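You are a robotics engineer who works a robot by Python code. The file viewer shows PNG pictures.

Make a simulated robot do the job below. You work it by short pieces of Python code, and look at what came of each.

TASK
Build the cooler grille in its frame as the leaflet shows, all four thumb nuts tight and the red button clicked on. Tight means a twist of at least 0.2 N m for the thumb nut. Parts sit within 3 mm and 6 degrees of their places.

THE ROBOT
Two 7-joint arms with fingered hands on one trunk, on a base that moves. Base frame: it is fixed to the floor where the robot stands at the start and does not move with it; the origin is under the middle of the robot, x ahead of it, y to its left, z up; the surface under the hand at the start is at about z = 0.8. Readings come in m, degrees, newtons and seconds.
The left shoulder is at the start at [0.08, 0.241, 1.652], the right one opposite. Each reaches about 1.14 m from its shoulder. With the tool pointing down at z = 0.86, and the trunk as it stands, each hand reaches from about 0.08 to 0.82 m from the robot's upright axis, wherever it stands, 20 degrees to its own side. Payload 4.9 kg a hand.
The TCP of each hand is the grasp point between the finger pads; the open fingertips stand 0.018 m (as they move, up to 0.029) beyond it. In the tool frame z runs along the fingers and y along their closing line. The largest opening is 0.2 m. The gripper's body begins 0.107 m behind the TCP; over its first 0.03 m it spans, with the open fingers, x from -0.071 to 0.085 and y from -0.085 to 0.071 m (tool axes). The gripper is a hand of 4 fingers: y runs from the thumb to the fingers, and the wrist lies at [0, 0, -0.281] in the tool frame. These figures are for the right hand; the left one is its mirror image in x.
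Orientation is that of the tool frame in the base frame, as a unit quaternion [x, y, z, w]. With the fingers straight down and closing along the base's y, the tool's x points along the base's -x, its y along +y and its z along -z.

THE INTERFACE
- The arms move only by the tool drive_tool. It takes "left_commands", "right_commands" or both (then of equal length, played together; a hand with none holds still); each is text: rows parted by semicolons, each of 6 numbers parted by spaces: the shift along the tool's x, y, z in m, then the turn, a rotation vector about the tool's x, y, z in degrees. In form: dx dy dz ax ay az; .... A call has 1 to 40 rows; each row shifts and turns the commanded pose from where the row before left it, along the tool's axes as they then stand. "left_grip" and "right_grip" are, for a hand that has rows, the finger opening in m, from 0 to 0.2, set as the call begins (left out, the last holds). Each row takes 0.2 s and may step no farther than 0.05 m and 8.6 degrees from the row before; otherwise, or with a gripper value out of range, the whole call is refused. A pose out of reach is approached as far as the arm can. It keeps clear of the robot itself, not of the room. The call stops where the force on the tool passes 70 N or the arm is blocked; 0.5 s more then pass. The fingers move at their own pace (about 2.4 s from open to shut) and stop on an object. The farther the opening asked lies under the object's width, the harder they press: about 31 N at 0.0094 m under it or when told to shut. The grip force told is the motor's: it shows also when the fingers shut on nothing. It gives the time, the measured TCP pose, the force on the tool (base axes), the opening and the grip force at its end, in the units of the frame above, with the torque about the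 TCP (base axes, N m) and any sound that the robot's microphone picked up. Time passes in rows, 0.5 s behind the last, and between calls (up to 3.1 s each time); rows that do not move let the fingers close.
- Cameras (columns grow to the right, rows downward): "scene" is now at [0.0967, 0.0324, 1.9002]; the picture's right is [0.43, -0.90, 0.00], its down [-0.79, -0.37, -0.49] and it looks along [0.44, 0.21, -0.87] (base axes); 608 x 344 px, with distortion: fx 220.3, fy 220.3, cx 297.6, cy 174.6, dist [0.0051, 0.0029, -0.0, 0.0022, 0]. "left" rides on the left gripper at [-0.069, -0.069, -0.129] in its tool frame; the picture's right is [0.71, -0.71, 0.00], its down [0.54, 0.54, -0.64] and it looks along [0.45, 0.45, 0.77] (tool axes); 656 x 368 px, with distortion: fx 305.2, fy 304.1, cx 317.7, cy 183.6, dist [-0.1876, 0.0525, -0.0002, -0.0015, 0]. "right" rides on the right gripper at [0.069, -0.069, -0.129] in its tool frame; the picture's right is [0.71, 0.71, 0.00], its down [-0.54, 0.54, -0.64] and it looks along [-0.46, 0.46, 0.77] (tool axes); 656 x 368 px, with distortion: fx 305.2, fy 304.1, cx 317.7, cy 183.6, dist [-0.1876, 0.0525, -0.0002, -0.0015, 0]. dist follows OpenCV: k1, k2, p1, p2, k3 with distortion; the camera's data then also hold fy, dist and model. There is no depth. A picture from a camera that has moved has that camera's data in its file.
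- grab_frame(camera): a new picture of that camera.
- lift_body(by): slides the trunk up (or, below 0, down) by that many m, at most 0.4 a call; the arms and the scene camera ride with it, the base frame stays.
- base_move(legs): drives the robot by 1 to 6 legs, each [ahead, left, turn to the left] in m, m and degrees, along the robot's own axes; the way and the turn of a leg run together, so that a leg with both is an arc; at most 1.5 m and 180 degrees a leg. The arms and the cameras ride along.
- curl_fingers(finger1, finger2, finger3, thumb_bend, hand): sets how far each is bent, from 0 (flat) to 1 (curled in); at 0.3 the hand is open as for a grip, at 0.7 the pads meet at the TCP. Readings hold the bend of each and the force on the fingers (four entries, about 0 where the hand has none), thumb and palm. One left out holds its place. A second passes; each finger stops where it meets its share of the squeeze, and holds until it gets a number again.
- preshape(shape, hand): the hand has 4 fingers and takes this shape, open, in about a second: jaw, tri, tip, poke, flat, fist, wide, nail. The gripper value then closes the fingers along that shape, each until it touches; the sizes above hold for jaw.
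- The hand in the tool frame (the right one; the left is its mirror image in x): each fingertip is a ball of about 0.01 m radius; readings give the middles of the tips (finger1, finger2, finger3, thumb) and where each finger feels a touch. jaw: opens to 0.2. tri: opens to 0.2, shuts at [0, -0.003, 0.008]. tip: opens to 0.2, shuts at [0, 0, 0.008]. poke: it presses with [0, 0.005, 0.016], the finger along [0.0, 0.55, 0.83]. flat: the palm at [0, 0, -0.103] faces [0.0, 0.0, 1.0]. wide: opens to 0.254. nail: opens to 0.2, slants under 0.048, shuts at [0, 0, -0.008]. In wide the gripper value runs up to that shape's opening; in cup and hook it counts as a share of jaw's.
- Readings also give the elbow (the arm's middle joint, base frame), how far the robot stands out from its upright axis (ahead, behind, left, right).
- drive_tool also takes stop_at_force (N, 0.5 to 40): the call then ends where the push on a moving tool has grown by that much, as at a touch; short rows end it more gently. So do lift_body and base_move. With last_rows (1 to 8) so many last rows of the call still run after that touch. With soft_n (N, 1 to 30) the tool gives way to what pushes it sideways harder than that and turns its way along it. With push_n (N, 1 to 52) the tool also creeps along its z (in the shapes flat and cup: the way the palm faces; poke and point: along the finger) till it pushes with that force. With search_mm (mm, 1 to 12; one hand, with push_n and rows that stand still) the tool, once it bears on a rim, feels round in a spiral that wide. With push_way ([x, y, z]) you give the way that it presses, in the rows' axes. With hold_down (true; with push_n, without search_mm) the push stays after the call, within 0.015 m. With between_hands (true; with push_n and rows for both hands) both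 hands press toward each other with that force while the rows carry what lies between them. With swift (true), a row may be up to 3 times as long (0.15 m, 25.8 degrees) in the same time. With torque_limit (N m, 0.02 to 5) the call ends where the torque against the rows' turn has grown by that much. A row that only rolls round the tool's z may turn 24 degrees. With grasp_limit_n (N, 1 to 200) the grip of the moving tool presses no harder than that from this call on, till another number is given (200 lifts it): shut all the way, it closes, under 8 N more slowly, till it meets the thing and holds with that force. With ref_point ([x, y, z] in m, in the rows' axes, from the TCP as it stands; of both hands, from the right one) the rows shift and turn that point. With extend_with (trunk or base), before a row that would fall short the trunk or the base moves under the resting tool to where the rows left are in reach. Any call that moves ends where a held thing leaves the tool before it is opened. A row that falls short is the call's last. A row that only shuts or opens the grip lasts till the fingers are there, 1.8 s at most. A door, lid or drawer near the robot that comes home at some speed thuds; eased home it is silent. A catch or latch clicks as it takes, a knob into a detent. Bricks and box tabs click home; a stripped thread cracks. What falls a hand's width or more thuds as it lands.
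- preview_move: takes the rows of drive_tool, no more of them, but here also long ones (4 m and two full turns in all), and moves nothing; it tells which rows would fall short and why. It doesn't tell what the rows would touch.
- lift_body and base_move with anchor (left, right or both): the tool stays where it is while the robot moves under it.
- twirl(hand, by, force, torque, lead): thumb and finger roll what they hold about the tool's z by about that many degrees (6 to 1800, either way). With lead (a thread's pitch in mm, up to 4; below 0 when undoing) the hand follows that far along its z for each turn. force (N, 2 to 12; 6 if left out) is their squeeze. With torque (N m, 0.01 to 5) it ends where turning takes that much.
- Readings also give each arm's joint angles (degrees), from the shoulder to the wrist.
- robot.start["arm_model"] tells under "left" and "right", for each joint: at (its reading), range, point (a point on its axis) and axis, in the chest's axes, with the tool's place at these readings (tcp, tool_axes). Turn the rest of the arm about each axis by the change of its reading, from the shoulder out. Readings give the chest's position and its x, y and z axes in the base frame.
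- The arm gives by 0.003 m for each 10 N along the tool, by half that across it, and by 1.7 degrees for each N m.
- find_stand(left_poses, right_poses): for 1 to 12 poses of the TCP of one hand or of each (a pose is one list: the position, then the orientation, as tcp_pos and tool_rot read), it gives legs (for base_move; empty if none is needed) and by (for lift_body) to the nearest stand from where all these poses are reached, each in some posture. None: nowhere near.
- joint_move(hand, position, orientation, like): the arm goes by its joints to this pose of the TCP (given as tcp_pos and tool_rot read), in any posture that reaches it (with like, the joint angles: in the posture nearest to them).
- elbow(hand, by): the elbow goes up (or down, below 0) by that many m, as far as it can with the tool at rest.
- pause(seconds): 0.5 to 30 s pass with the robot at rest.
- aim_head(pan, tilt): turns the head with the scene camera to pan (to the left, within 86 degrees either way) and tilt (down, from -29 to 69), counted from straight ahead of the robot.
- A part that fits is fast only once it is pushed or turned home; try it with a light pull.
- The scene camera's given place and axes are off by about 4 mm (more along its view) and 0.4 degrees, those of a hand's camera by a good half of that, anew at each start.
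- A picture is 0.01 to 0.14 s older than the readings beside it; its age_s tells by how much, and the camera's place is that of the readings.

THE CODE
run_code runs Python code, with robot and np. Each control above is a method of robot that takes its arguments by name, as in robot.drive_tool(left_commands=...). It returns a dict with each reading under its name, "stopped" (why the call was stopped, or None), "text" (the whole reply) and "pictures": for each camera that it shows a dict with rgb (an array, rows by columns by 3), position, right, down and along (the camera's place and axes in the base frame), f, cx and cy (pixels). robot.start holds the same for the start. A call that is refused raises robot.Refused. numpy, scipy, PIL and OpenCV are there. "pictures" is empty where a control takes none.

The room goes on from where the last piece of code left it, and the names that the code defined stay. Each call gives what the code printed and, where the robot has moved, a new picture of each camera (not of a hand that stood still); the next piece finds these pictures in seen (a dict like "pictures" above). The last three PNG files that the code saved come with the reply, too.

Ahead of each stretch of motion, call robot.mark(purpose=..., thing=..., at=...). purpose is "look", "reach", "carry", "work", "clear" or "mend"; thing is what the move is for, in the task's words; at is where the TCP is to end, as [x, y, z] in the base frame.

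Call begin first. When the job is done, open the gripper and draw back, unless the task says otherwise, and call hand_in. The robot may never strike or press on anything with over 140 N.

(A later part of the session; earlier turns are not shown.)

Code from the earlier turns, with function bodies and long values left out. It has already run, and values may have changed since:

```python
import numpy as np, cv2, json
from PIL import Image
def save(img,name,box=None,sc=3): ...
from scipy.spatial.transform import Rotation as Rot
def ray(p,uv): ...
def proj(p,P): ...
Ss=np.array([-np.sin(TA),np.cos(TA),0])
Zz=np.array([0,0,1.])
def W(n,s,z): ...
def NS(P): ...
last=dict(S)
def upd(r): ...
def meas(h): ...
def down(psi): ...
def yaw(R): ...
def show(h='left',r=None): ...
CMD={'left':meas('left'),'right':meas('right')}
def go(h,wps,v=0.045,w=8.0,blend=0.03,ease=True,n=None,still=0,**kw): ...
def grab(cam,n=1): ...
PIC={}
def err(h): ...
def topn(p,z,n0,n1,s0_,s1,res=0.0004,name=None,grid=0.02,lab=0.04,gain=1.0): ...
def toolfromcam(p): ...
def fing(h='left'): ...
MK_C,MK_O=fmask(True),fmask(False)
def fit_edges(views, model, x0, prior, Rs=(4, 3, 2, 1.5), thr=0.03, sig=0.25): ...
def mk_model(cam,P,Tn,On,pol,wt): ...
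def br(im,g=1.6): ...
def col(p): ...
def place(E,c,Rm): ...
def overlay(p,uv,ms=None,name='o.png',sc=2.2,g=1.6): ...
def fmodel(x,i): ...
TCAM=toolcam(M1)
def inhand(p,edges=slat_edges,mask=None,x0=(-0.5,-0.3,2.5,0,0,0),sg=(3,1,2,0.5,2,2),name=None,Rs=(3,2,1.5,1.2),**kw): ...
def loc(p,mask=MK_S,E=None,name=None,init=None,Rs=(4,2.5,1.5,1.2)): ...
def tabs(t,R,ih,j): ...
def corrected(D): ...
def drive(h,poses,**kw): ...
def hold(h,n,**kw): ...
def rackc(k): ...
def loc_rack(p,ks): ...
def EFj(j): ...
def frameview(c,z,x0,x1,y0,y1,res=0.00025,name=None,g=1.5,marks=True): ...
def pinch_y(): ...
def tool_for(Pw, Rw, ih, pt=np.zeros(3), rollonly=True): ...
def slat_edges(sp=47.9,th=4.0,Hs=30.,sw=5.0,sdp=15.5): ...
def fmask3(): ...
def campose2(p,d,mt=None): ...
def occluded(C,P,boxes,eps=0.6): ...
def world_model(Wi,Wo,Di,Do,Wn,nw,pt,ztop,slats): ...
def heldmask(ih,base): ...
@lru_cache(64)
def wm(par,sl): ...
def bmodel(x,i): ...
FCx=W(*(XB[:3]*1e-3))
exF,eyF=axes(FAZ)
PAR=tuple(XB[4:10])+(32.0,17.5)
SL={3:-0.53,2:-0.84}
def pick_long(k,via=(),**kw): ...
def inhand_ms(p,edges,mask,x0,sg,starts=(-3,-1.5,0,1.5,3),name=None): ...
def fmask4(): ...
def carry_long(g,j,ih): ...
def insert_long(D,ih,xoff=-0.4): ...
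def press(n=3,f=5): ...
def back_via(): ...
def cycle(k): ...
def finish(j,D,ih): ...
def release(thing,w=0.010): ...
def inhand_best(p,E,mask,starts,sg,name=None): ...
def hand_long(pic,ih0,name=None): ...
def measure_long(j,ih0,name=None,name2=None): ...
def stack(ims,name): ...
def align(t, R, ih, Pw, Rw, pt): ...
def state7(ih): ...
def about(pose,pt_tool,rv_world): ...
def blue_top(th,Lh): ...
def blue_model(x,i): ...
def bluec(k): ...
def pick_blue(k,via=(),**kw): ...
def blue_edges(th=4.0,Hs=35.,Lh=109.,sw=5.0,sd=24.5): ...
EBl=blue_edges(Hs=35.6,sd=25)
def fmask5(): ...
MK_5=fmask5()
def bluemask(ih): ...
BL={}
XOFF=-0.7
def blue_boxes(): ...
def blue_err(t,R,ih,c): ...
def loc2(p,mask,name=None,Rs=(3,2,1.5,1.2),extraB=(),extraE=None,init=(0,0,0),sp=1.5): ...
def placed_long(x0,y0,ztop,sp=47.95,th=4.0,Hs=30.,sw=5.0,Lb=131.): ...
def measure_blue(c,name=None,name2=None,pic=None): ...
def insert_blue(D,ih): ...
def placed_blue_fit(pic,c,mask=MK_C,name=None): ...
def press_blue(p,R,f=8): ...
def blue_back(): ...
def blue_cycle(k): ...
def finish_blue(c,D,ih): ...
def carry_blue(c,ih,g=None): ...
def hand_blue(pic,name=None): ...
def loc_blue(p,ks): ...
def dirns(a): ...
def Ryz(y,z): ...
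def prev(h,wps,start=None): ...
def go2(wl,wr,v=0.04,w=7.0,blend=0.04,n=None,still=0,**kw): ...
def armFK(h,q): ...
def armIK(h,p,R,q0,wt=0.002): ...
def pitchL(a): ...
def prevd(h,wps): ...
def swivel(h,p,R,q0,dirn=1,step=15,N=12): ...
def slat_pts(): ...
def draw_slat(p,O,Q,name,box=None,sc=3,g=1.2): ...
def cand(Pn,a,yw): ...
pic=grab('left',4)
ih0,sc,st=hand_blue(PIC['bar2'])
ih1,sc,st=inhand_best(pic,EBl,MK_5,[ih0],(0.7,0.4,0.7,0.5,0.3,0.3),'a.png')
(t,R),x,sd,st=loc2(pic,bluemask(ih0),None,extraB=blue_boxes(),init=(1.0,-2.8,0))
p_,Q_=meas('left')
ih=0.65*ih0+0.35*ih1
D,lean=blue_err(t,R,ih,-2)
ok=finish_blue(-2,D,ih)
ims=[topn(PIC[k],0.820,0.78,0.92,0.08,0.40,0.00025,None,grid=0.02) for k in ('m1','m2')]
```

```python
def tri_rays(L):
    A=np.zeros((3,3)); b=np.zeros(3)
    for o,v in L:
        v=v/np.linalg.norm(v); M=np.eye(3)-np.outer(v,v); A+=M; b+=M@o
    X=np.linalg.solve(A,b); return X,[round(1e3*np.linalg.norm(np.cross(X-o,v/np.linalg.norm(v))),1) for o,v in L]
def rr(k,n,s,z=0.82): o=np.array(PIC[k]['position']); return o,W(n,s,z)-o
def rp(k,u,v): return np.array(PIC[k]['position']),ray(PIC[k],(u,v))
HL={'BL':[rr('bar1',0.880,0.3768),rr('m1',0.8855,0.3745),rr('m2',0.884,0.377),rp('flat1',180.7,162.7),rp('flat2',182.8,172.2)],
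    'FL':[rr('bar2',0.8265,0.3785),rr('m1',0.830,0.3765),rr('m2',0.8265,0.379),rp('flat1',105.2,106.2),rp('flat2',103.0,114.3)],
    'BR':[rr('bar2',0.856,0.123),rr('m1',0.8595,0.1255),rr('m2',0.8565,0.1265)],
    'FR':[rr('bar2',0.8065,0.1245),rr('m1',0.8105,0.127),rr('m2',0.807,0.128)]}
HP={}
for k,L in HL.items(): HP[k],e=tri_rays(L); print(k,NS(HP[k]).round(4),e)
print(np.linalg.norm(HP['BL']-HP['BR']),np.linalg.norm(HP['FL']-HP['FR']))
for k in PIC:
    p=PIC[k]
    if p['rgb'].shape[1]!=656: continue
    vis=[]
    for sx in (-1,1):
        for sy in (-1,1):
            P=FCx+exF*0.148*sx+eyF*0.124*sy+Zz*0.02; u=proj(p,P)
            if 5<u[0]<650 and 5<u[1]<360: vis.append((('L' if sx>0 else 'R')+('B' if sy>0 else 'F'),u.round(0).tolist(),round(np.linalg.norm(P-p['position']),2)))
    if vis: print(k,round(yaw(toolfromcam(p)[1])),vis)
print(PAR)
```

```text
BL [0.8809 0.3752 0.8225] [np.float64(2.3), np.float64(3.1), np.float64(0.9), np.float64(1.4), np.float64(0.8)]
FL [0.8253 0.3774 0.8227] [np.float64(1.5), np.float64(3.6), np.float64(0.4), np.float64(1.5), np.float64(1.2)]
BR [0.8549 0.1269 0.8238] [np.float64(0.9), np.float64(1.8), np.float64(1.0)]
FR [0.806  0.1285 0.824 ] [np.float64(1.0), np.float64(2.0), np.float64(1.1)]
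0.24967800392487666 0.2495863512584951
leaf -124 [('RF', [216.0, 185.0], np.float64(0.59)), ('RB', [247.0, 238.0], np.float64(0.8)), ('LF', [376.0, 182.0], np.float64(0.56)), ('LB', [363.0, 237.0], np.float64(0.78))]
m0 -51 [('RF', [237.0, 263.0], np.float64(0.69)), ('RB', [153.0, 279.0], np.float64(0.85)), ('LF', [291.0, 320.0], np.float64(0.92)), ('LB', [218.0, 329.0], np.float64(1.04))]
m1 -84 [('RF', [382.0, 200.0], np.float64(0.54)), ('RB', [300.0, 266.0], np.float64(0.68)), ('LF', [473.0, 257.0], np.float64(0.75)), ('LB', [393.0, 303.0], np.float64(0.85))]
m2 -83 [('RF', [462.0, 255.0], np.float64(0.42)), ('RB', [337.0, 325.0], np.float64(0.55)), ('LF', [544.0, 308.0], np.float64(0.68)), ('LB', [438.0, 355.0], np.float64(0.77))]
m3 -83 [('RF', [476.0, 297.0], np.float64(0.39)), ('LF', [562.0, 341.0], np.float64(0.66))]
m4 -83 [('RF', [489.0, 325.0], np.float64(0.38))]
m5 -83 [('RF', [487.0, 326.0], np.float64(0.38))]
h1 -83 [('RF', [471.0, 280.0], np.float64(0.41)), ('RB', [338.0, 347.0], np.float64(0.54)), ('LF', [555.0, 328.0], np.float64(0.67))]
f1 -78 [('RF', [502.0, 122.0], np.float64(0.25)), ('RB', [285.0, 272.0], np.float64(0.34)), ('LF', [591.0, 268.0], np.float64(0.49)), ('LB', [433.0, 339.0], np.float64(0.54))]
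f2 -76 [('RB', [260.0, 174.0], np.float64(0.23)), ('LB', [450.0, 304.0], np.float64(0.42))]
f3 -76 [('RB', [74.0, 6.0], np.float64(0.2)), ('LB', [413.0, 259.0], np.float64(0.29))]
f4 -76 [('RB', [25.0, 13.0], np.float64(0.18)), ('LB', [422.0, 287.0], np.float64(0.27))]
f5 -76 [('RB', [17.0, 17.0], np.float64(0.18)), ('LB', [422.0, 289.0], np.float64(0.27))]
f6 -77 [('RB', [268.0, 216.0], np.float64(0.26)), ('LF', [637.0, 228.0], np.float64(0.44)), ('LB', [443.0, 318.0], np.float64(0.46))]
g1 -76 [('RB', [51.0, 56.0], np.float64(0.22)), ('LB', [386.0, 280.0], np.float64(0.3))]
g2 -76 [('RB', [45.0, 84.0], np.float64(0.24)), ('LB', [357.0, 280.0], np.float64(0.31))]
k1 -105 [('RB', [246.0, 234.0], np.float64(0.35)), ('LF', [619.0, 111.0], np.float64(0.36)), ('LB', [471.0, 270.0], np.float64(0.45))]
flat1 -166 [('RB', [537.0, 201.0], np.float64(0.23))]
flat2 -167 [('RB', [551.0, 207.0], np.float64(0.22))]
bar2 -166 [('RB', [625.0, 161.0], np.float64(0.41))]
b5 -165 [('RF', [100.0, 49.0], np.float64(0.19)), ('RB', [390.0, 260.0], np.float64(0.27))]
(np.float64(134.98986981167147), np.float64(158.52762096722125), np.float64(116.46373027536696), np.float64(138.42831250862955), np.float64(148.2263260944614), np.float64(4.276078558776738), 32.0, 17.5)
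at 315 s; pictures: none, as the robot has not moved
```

```python
PIC['b5h']=pic
CAM={}
(t,R),x,sd,st=loc2(PIC['b5'],MK_C,None,extraB=blue_boxes(),init=(1.0,-2.8,0)); CAM['b5']=campose2(PIC['b5'],x[:6]); print(x[:6].round(2),sd[:6].round(2),st)
BL_=dict(BL); BL.pop(-2)
(t,R),x,sd,st=loc2(PIC['b5h'],bluemask(ih0),None,extraB=blue_boxes(),init=(1.0,-2.8,0)); CAM['b5h']=campose2(PIC['b5h'],x[:6]); print(x[:6].round(2),st)
BL.update(BL_)
def FW(x,y,z): return FCx+(exF*x+eyF*y+Zz*z)*1e-3
def crop_over(cam,curves,ctr,half=22,sc=12,g=1.2):
    u,v=proj(cam,ctr); u0=int(u-half); v0=int(v-half)
    src=np.pad(br(cam['rgb'],g).astype(np.uint8),((100,100),(100,100),(0,0)))
    im=cv2.resize(src[v0+100:v0+100+2*half,u0+100:u0+100+2*half],None,fx=sc,fy=sc,interpolation=cv2.INTER_CUBIC)
    for C,colr in curves:
        uv=(proj(cam,C)-[u0,v0]+.5)*sc-.5; cv2.polylines(im,[(uv*16).round().astype(np.int32)],False,colr,1,cv2.LINE_AA,4)
    return im
def circ(c,r,n=40,ex=exF,ey=eyF): a=np.linspace(0,2*np.pi,n); return c+np.outer(np.cos(a),ex)*r+np.outer(np.sin(a),ey)*r
def stud_curves(x,y,h,r=3): return [(circ(FW(x,y,0),r*1e-3),(255,255,0)),(circ(FW(x,y,h),r*1e-3),(255,0,0))]
ims=[[crop_over(CAM[k],stud_curves(-148,sy*124.5,20),FW(-148,sy*124.5,10)) for sy in (-1,1)] for k in ('b5','b5h')]
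Image.fromarray(np.vstack([np.hstack(a) for a in ims])).save('a.png')
```

```text
[ 1.91 -1.7  -0.26 -0.13  0.15  0.01] [0.12 0.13 0.17 0.07 0.08 0.05] [(295, 0.28)]
[ 1.01 -2.51  0.62 -0.16  0.09 -0.03] [(309, 0.28)]
at 315 s; pictures: a.png
```

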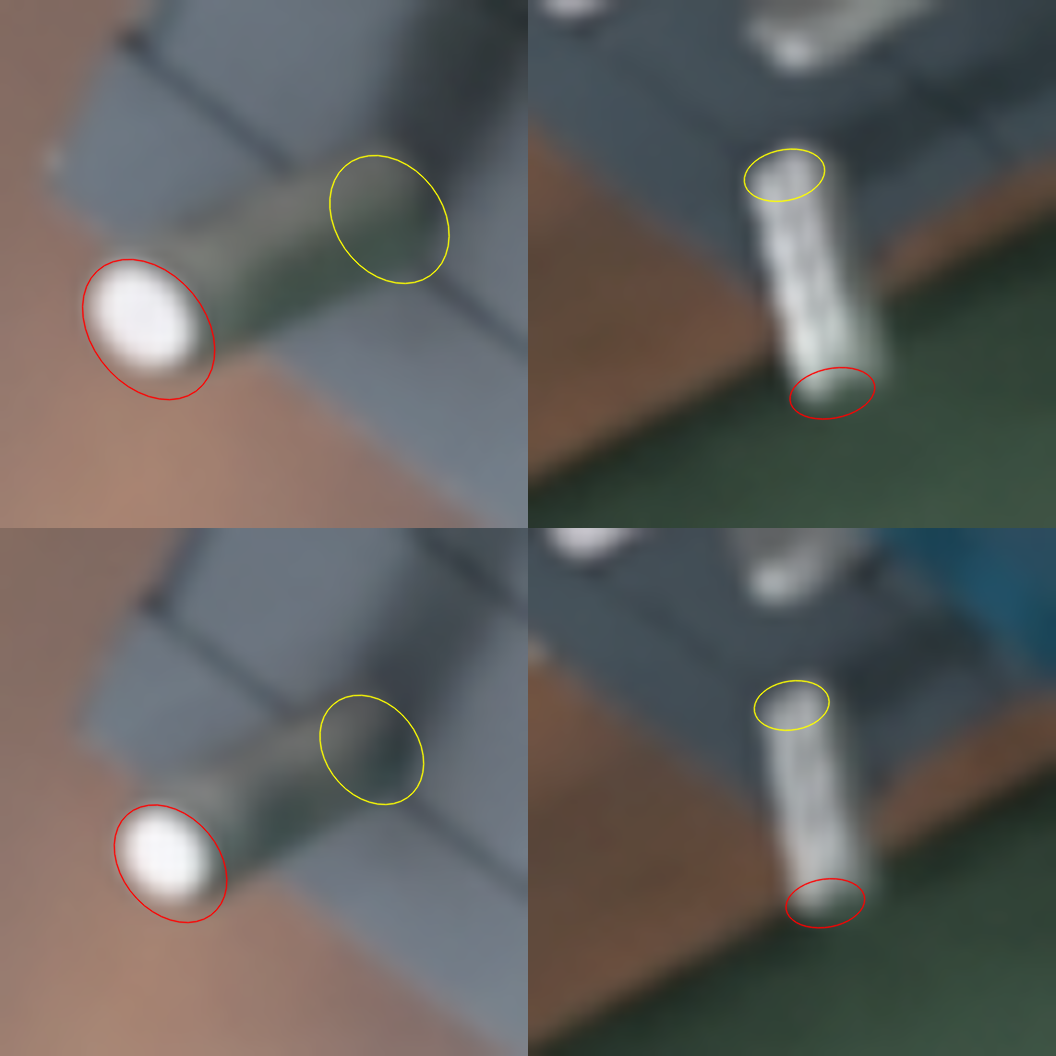

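```python
def barpose(hl,hr):
    u=hl-hr; u[2]=0; u/=np.linalg.norm(u); return (hl+hr)/2,np.degrees(np.arctan2(u[1],u[0]))-180
BAR={'F':barpose(HP['FL'],HP['FR']),'B':barpose(HP['BL'],HP['BR'])}
c,psi=BAR['F']; Rb=down(psi); g=c-Rb[:,0]*0.016; g[2]=0.825; print(psi,NS(g))
robot.mark(purpose='reach',thing='clamp bar 1',at=list(g))
p,R=CMD['left']
r=go('left',[(p+Zz*0.025,R),(g+Zz*0.07+Ss*0.03,Rb),(g+Zz*0.035,Rb)],blend=0.03,left_grip=0.030); show(); fing()
pic=grab('left',4); PIC['barh1']=pic; save(br(pic['rgb'],1.1),'a.png',None,2)
im=topn(pic,0.8235,0.78,0.92,0.08,0.40,0.00025,'b.png',grid=0.02)
```

```text
-81.93037359208034 [0.8144357  0.23698228 0.825     ]
left t 318.5 stop None p [0.7426 0.4059 0.8569] ns [0.8129 0.2356 0.8569] yaw -82.5 z [-0.003  0.003 -1.   ] F [-0.3, -0.1, -0.5] T [0.0, 0.03, 0.0] w 0.0301 g 0.1 j [-48.8, 41.0, 105.1, 85.9, -40.6, -77.0, -9.4] elb [0.416 0.231 1.267]
w 0.0301 g 0.1 bend [0.0, 0.64, 0.0, 0.64] ff [0.0, 0.0, 0.0, 0.1, 0.0, 0.1] tips [[-0.1458, -0.0003, -0.0122], [-0.0004, 0.0236, 0.0077], [0.1465, -0.0003, -0.0129], [-0.0001, -0.0253, 0.0079]] {}
at 318 s; pictures: scene, left, a.png, b.png
```

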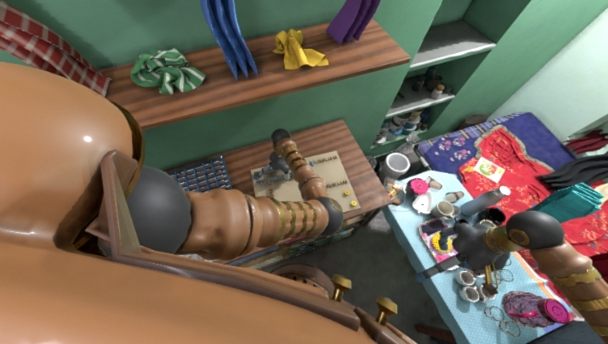

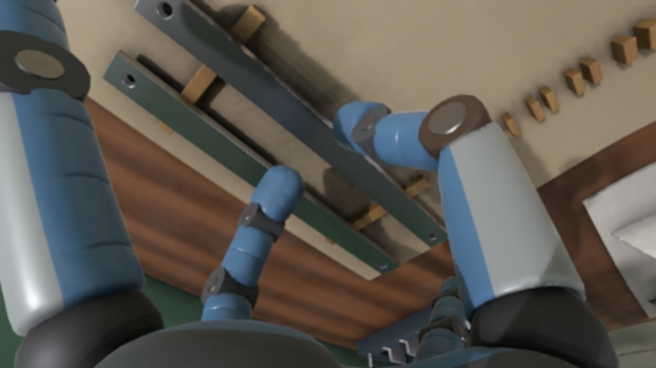

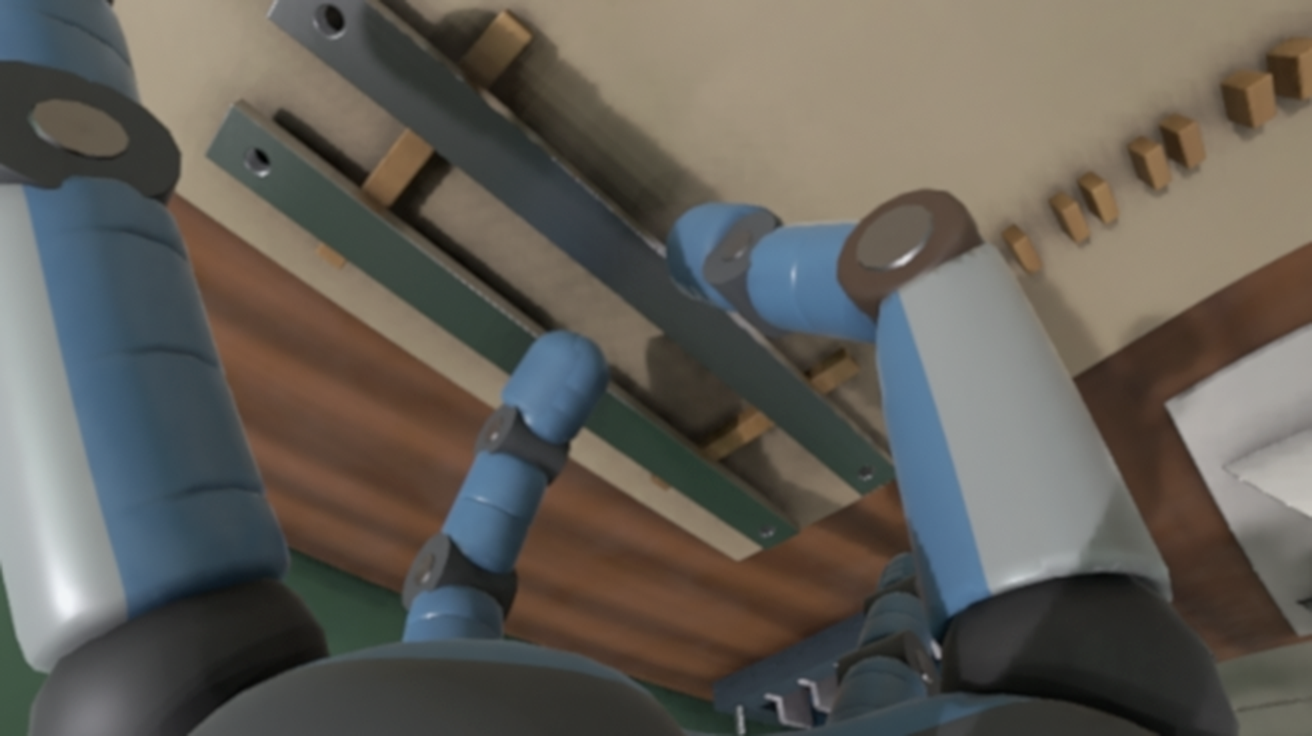

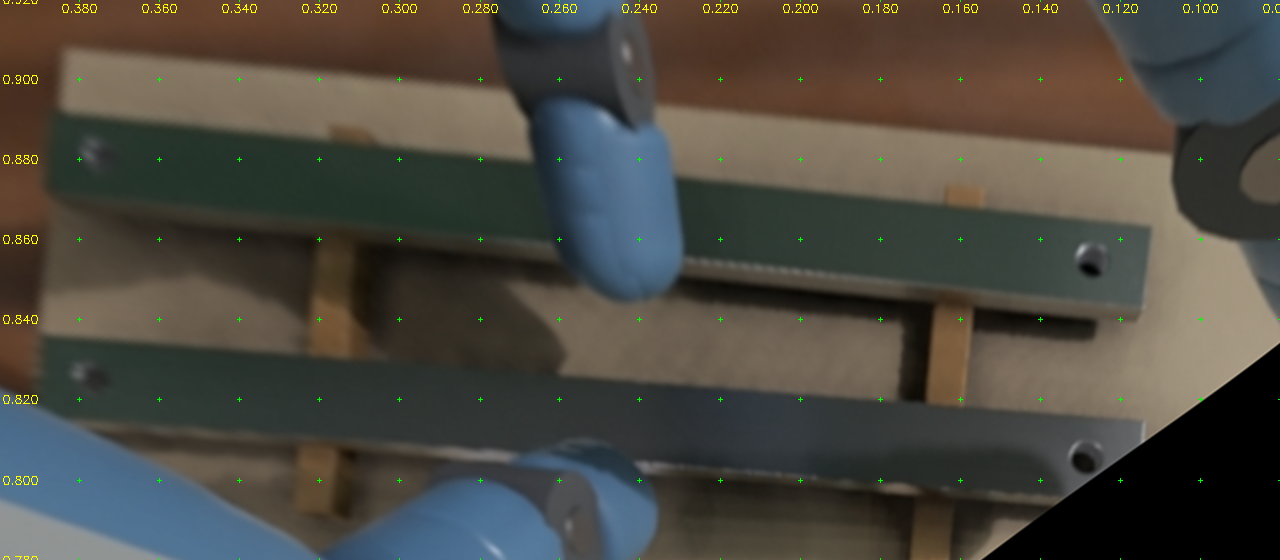

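```python
def bar_edges(w=20.,th=5.,Lh=139.,hs=124.75,rh=4.3):
    E=[]
    for a in np.arange(-136,137,4.0):
        E.append((a,w/2,0,1,0,0,0,1,0,0,1)); E.append((a,-w/2,0,1,0,0,0,-1,0,0,0.5)); E.append((a,-w/2,th,1,0,0,0,-1,0,0,0.4))
    for b in (-7,-4,0,4,7):
        E.append((-Lh,b,0,0,1,0,-1,0,0,0,1)); E.append((Lh,b,0,0,1,0,1,0,0,0,1))
    for sx in (-1,1):
        for a in np.radians(np.arange(0,360,30)): E.append((sx*hs+rh*np.cos(a),rh*np.sin(a),0,-np.sin(a),np.cos(a),0,np.cos(a),np.sin(a),0,0,0.7))
    return np.array(E,float)
def handmask(pic,name=None):
    pass
def polymask(polys):
    m=np.zeros((368,656),np.uint8)
    for q in polys: cv2.fillPoly(m,[np.array(q,np.int32)],1)
    return m>0
MK_30=polymask([[(0,0),(70,0),(70,30),(95,70),(90,105),(150,290),(200,318),(200,280),(250,180),(275,160),(300,165),(310,190),(262,290),(260,318),(380,340),(410,340),(440,272),(432,172),(380,172),(330,140),(330,110),(350,96),(430,100),(460,88),(500,115),(590,290),(620,368),(0,368)]])
def bar_draw(pic,x,name,dims=(20,5,139,124.75,4.3),box=(100,0,470,290),sc=4,g=1.3):
    w,th,Lh,hs,rh=dims; Q=Rot.from_rotvec(x[3:6],degrees=True).as_matrix()
    im=cv2.resize(br(pic['rgb'],g).astype(np.uint8),None,fx=sc,fy=sc,interpolation=cv2.INTER_CUBIC)
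    a=np.linspace(-Lh,Lh,40); o=np.ones(40); t=np.linspace(0,2*np.pi,40)
    Cs=[np.c_[a,o*w/2,0*o],np.c_[a,-o*w/2,0*o],np.c_[a,-o*w/2,th*o],np.c_[-Lh*o,a/Lh*w/2,0*o],np.c_[Lh*o,a/Lh*w/2,0*o]]+[np.c_[sx*hs+rh*np.cos(t),rh*np.sin(t),0*o] for sx in (-1,1)]
    for C in Cs:
        uv=(proj(TCAM,(x[:3]+C@Q.T)*1e-3)+.5)*sc-.5; cv2.polylines(im,[(uv*16).round().astype(np.int32)],False,(255,255,0),1,cv2.LINE_AA,4)
    Image.fromarray(im[box[1]*sc:box[3]*sc,box[0]*sc:box[2]*sc]).save(name)
tt,RR_=toolfromcam(pic); x0=np.r_[RR_.T@(W(0.8158,0.253,0.8235)-tt)*1e3,0,0,0,20,5,139,4.3]; x0[3:6]=Rot.from_matrix(RR_.T@down(-82.1)).as_rotvec(degrees=True); print(x0.round(2))
def m(x,i): return mk_model(TCAM,*place(bar_edges(x[6],x[7],x[8],124.75,x[9]),x[:3]*1e-3,Rot.from_rotvec(x[3:6],degrees=True).as_matrix()))
x,sd,st,ms=fit_edges([(col(pic),MK_30)],m,x0,lambda x:(x-x0)/np.array([2,2,2,.3,.3,.5,1,1,1,.5]),Rs=(2.5,1.5,1.2),thr=0.012,sig=0.3)
print(x.round(2),sd.round(2),st); bar_draw(pic,x,'a.png',(x[6],x[7],x[8],124.75,x[9])); XB1=x
```

```text
[ 15.9    1.19  35.54  -0.06  -0.28  -0.14  20.     5.   139.     4.3 ]
[ 15.72   0.68  35.05  -0.04  -0.7   -0.04  20.16   7.09 137.72   3.69] [0.25 0.19 0.43 0.3  0.25 0.11 0.11 0.32 0.23 0.09] [(169, 0.16)]
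at 318 s; pictures: a.png
```

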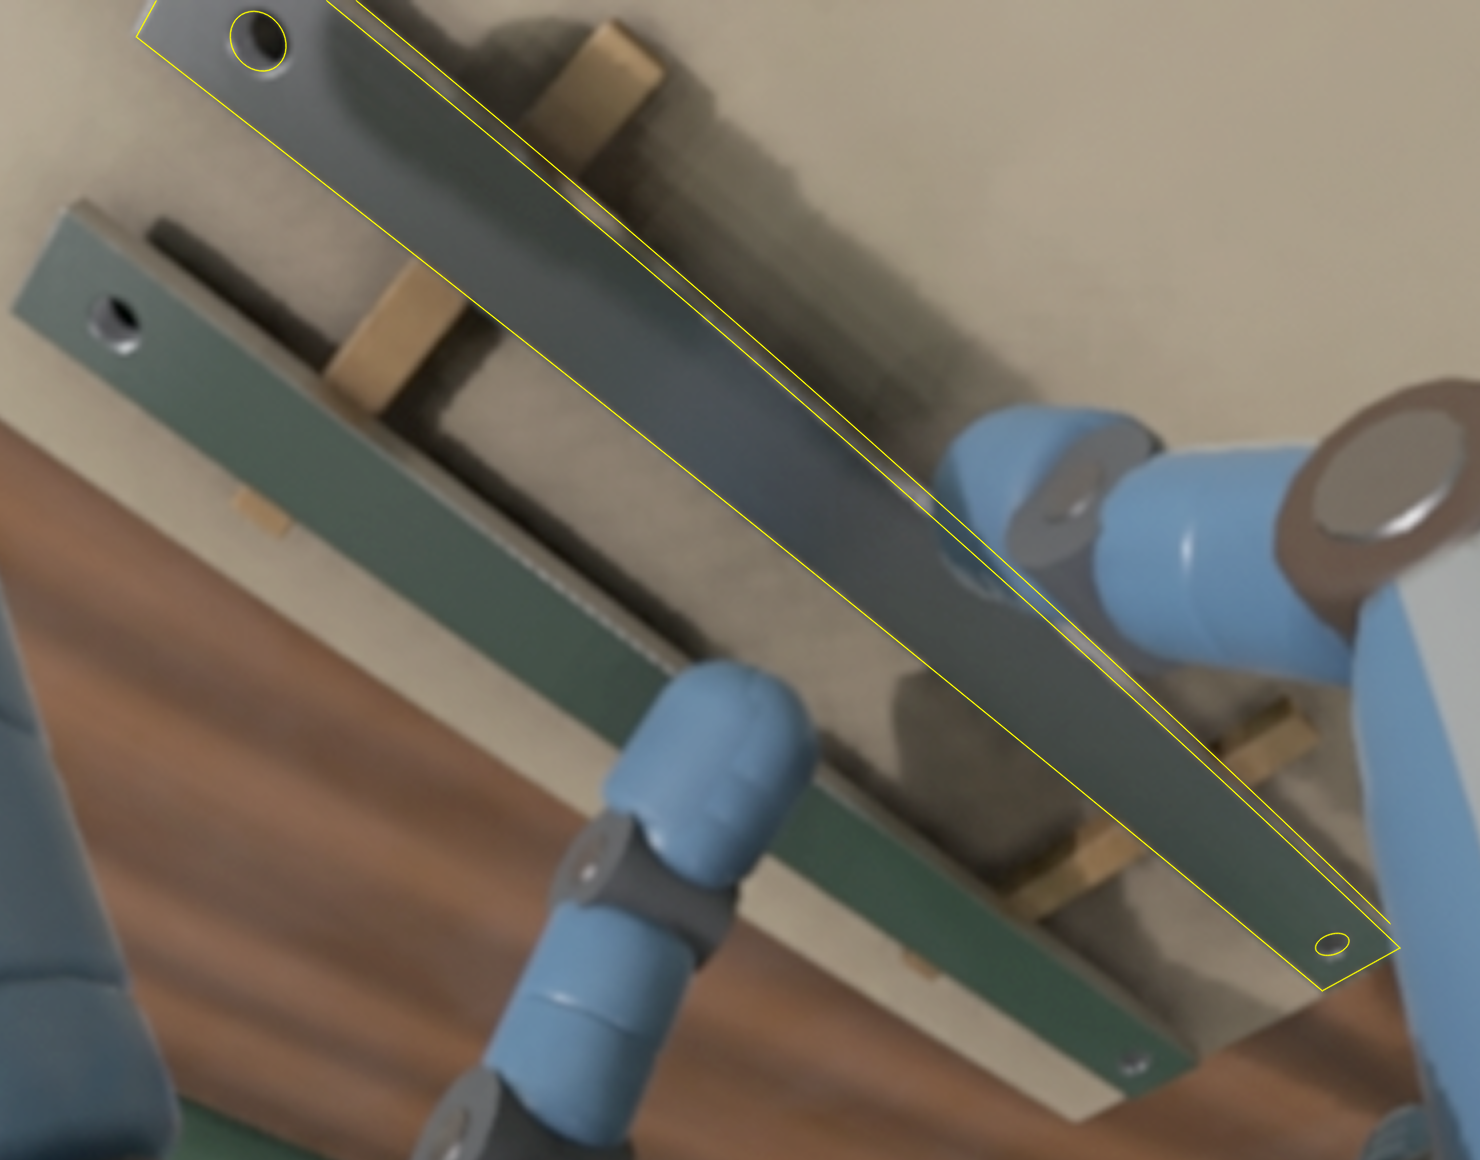

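```python
def pick_bar(x,name):
    p,R=CMD['left']; Q=Rot.from_rotvec([0,0.5*x[4],x[5]],degrees=True).as_matrix()
    pt=x[:3]+Rot.from_rotvec(x[3:6],degrees=True).apply([-16,0,0]); dv=(pt-np.array([-2,-0.5,2.5]))*1e-3
    Rn=R@Q
    r=go('left',[(p+R@np.r_[dv[:2],0.008],Rn),(p+R@dv,Rn)],v=0.007,blend=0.003,ease=False,stop_at_force=3); show(); fing()
    assert not r['stopped'] or meas('left')[0][2]<0.827
    r=hold('left',2,left_grip=0.011); show(); fing()
    r=upd(robot.curl_fingers(finger1=0,finger3=0,hand='left')); fing()
    assert min(last['left_finger forces'][1],last['left_finger forces'][4])>10
    robot.mark(purpose='carry',thing=name,at=list(CMD['left'][0]+Zz*0.03))
pick_bar(XB1,'clamp bar 1')
pic=grab('left',4); PIC['barg1']=pic; save(br(pic['rgb'],1.2),'a.png',None,2)
```

```text
left t 320.6 stop stopped in row 5 (left hand): the force on the tool changed by as much as was asked; the commanded pose now lies on the row's line, as far along as the tool got p [0.7426 0.4082 0.8281] ns [0.8133 0.2378 0.8281] yaw -82.5 z [-0.005 -0.006 -1.   ] F [-1.0, -0.7, 2.3] T [-0.01, 0.04, -0.04] w 0.0315 g 0.1 j [-46.9, 39.3, 104.9, 81.1, -39.3, -74.0, -8.5] elb [0.425 0.246 1.253]
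w 0.0315 g 0.1 bend [0.0, 0.64, 0.0, 0.64] ff [0.0, 0.2, 0.0, 0.0, 1.3, 0.0] tips [[-0.1458, -0.0003, -0.0122], [-0.0002, 0.0247, 0.0077], [0.1465, -0.0003, -0.0129], [-0.0001, -0.0253, 0.0079]] {'left_touch': [None, None, None, [0.0026, -0.026, 0.0194]]}
Traceback (most recent call last):
  File "code119", line 12, in <module>
    pick_bar(XB1,'clamp bar 1')
    ~~~~~~~~^^^^^^^^^^^^^^^^^^^
  File "code119", line 7, in pick_bar
    assert not r['stopped'] or meas('left')[0][2]<0.827
           ^^^^^^^^^^^^^^^^^^^^^^^^^^^^^^^^^^^^^^^^^^^^
AssertionError
at 321 s; pictures: scene, left
```

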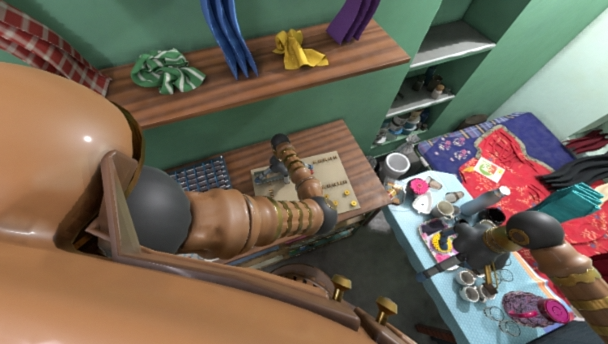

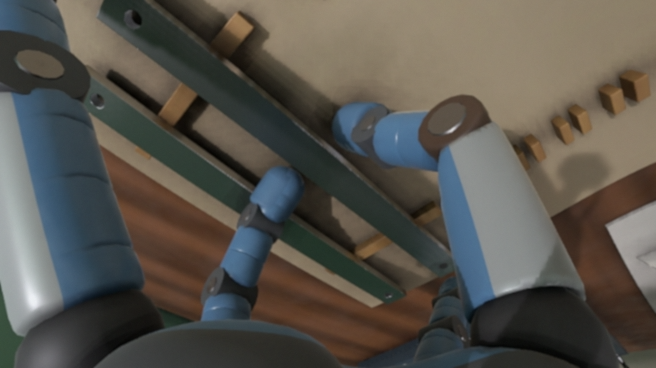

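```python
EBR=bar_edges(20.1,6.5,138.2,124.75,4.0)
def fit_bar(pic,x0,mask,sg=(2,1.5,2,1,1,.7),name=None,Rs=(2.5,1.5,1.2)):
    x0=np.array(x0,float)
    def m(x,i): return mk_model(TCAM,*place(EBR,x[:3]*1e-3,Rot.from_rotvec(x[3:6],degrees=True).as_matrix()))
    x,sd,st,ms=fit_edges([(col(pic),mask)],m,x0,lambda x:(x-x0)/np.array(sg),Rs=Rs,thr=0.012,sig=0.3)
    print('bar',x.round(2),sd.round(2),st)
    if name: bar_draw(pic,x,name,(20.1,6,138.2,124.75,4.2))
    return x
pic=grab('left',3); x=fit_bar(pic,[14,-0.5,6.2,0,-0.35,0],MK_30)
r=hold('left',2,left_grip=0.011); show(); fing()
r=upd(robot.curl_fingers(finger1=0,finger3=0,hand='left')); show(); fing()
MK_20=MK_30|MK_C
pic=grab('left',4); PIC['barg1']=pic; x=fit_bar(pic,x,MK_20,name='a.png'); XG=x
```

```text
bar [ 16.02  -3.57   0.02 -22.31  -0.06  -0.15] [0.23 0.18 0.31 0.63 0.26 0.08] [(163, 0.11)]
left t 321.5 stop None p [0.7427 0.4079 0.8276] ns [0.8134 0.2375 0.8276] yaw -82.5 z [-0.002 -0.006 -1.   ] F [-0.2, 1.4, -0.8] T [-0.01, 0.01, 0.01] w 0.0184 g 23.7 j [-47.0, 39.3, 104.9, 81.0, -39.2, -73.8, -8.4] elb [0.425 0.246 1.253]
w 0.0184 g 23.7 bend [0.0, 0.68, 0.0, 0.66] ff [0.0, 17.5, 0.1, 0.0, 17.7, 0.0] tips [[-0.1417, -0.0002, -0.0089], [-0.0008, 0.0171, 0.0072], [0.1427, -0.0002, -0.0088], [0.0002, -0.0168, 0.0062]] {'left_touch': [None, [0.0008, 0.0096, 0.0063], None, [0.0003, -0.011, 0.0061]]}
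left t 322.5 stop None p [0.7444 0.4077 0.827 ] ns [0.815  0.2369 0.827 ] yaw -82.5 z [-0.002 -0.006 -1.   ] F [1.2, 0.6, -0.3] T [0.03, 0.0, 0.01] w 0.131 g 21.1 j [-47.0, 39.3, 104.9, 81.1, -39.2, -73.8, -8.4] elb [0.426 0.247 1.258]
w 0.131 g 21.1 bend [0.0, 0.68, 0.0, 0.66] ff [0.0, 21.3, 0.1, 0.0, 21.0, 0.1] tips [[-0.1437, -0.0002, -0.0113], [-0.0008, 0.0171, 0.0072], [0.1491, -0.0005, -0.016], [0.0002, -0.0168, 0.0062]] {'left_touch': [None, [-0.0004, 0.0106, 0.0064], None, [0.0003, -0.0101, 0.0075]]}
bar [ 16.8   -4.37  -0.46 -22.37  -0.23   0.29] [0.23 0.22 0.39 0.6  0.29 0.1 ] [(126, 0.11)]
at 323 s; pictures: scene, left, a.png
```

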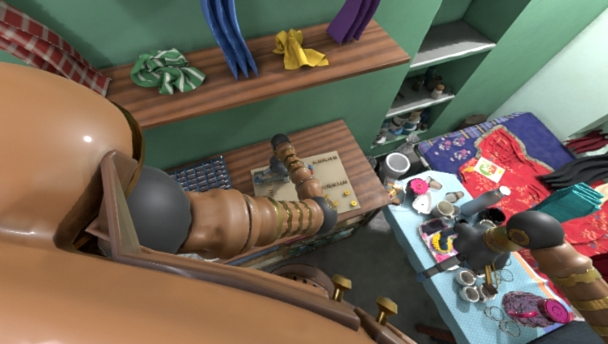

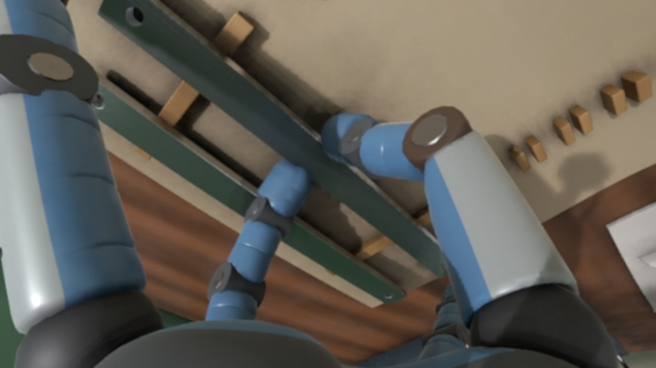

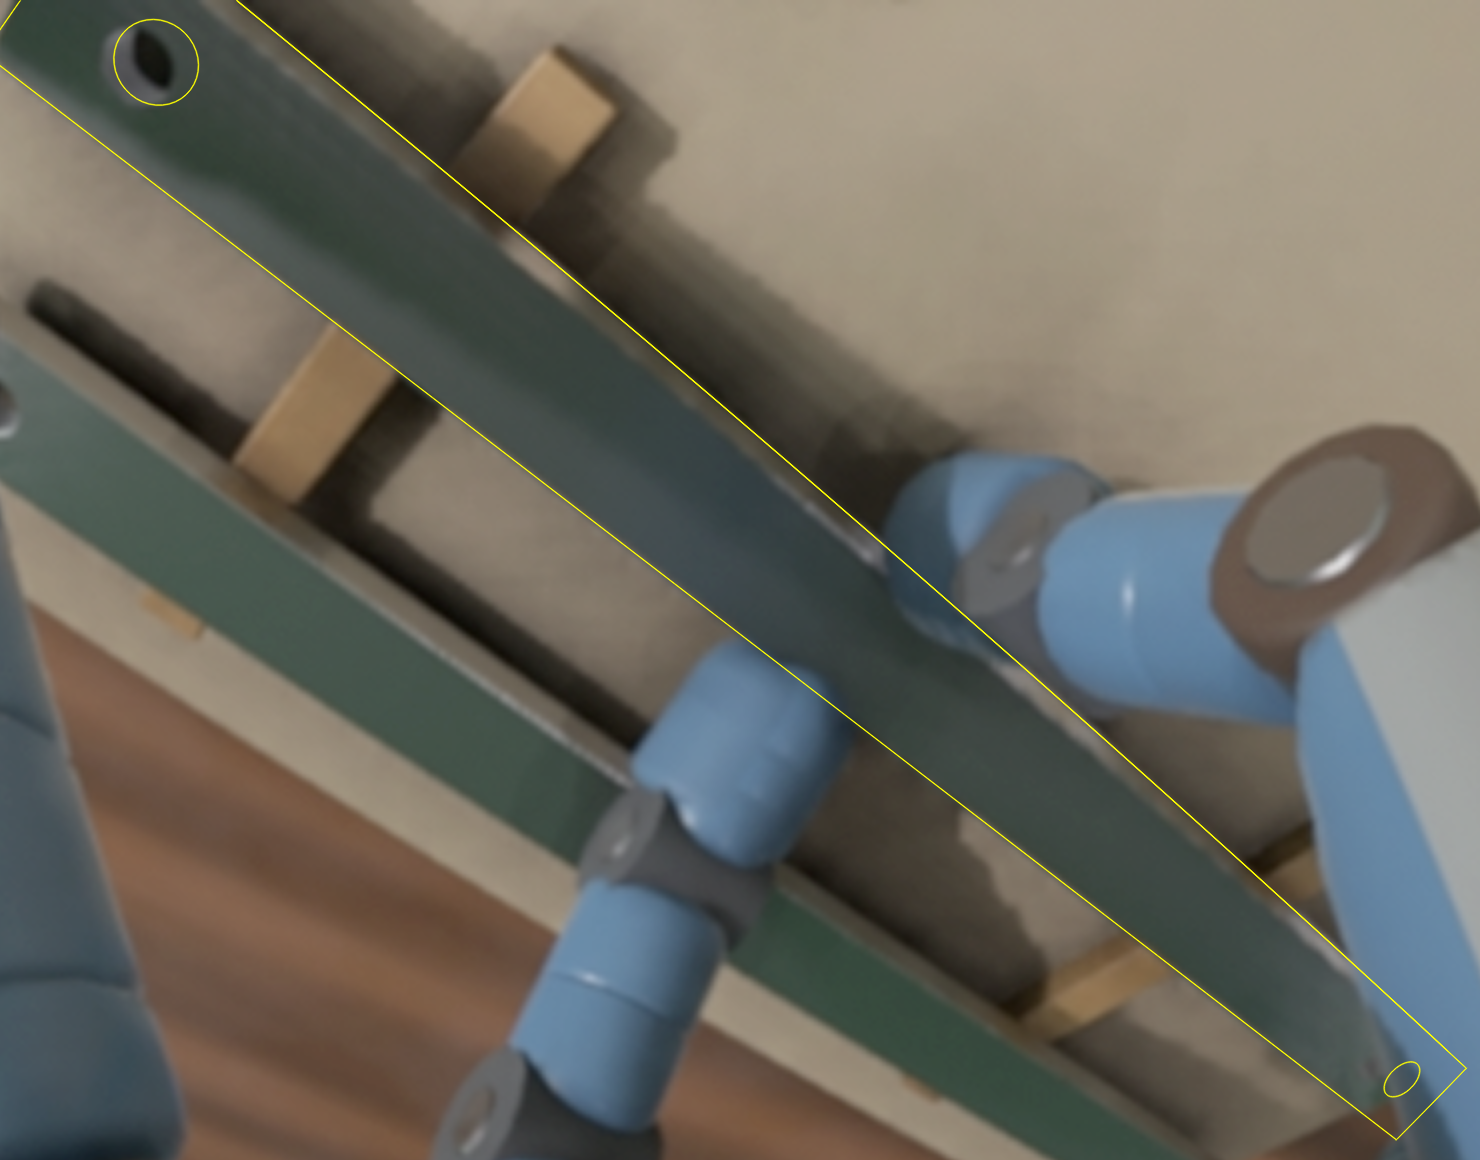

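```python
def fit_bar(pic,x0,mask,sg=(2,1.0,1.5,1,.7),name=None,Rs=(2.0,1.5,1.2),roll=0):
    x0=np.array(x0,float)[[0,1,2,4,5]]; full=lambda x:np.r_[x[:3],roll,x[3:]]
    def m(x,i): x=full(x); return mk_model(TCAM,*place(EBR,x[:3]*1e-3,Rot.from_rotvec(x[3:6],degrees=True).as_matrix()))
    x,sd,st,ms=fit_edges([(col(pic),mask)],m,x0,lambda x:(x-x0)/np.array(sg),Rs=Rs,thr=0.012,sig=0.3)
    x=full(x); print('bar',x.round(2),sd.round(2),st)
    if name: bar_draw(pic,x,name,(20.1,6,138.2,124.75,4.2),box=(80,0,470,290))
    return x
x=fit_bar(PIC['barg1'],[14,-1,5,0,-0.35,0.2],MK_20,name='a.png')
robot.mark(purpose='carry',thing='clamp bar 1',at=list(FW(147.4,-16,12)))
p,R=CMD['left']; r=go('left',[(p+Zz*0.03,R)],v=0.012); show(); fing()
pic=grab('left',4); PIC['barg2']=pic; x=fit_bar(pic,x,MK_20,name='b.png'); XG=x
```

```text
bar [14.63 -1.12  2.52  0.   -0.33  0.41] [0.17 0.22 0.39 0.24 0.13] [(141, 0.2)]
left t 323.9 stop None p [0.7439 0.4088 0.8568] ns [0.8147 0.2381 0.8568] yaw -82.5 z [-0.004 -0.007 -1.   ] F [0.1, -0.4, -1.0] T [-0.01, 0.02, 0.01] w 0.1311 g 21.1 j [-48.7, 40.4, 104.8, 85.9, -39.5, -77.5, -9.5] elb [0.419 0.236 1.26 ]
w 0.1311 g 21.1 bend [0.0, 0.68, 0.0, 0.66] ff [0.0, 21.0, 0.1, 0.0, 21.1, 0.0] tips [[-0.1437, -0.0002, -0.0113], [-0.0008, 0.0171, 0.0072], [0.1491, -0.0005, -0.016], [0.0002, -0.0168, 0.0062]] {'left_touch': [None, [-0.0005, 0.0109, 0.0069], None, [0.0001, -0.0098, 0.0066]]}
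bar [12.18  3.63 11.98  0.   -1.39  0.76] [0.44 0.37 0.71 0.58 0.31] [(58, 0.33)]
at 324 s; pictures: scene, left, a.png, b.png
```

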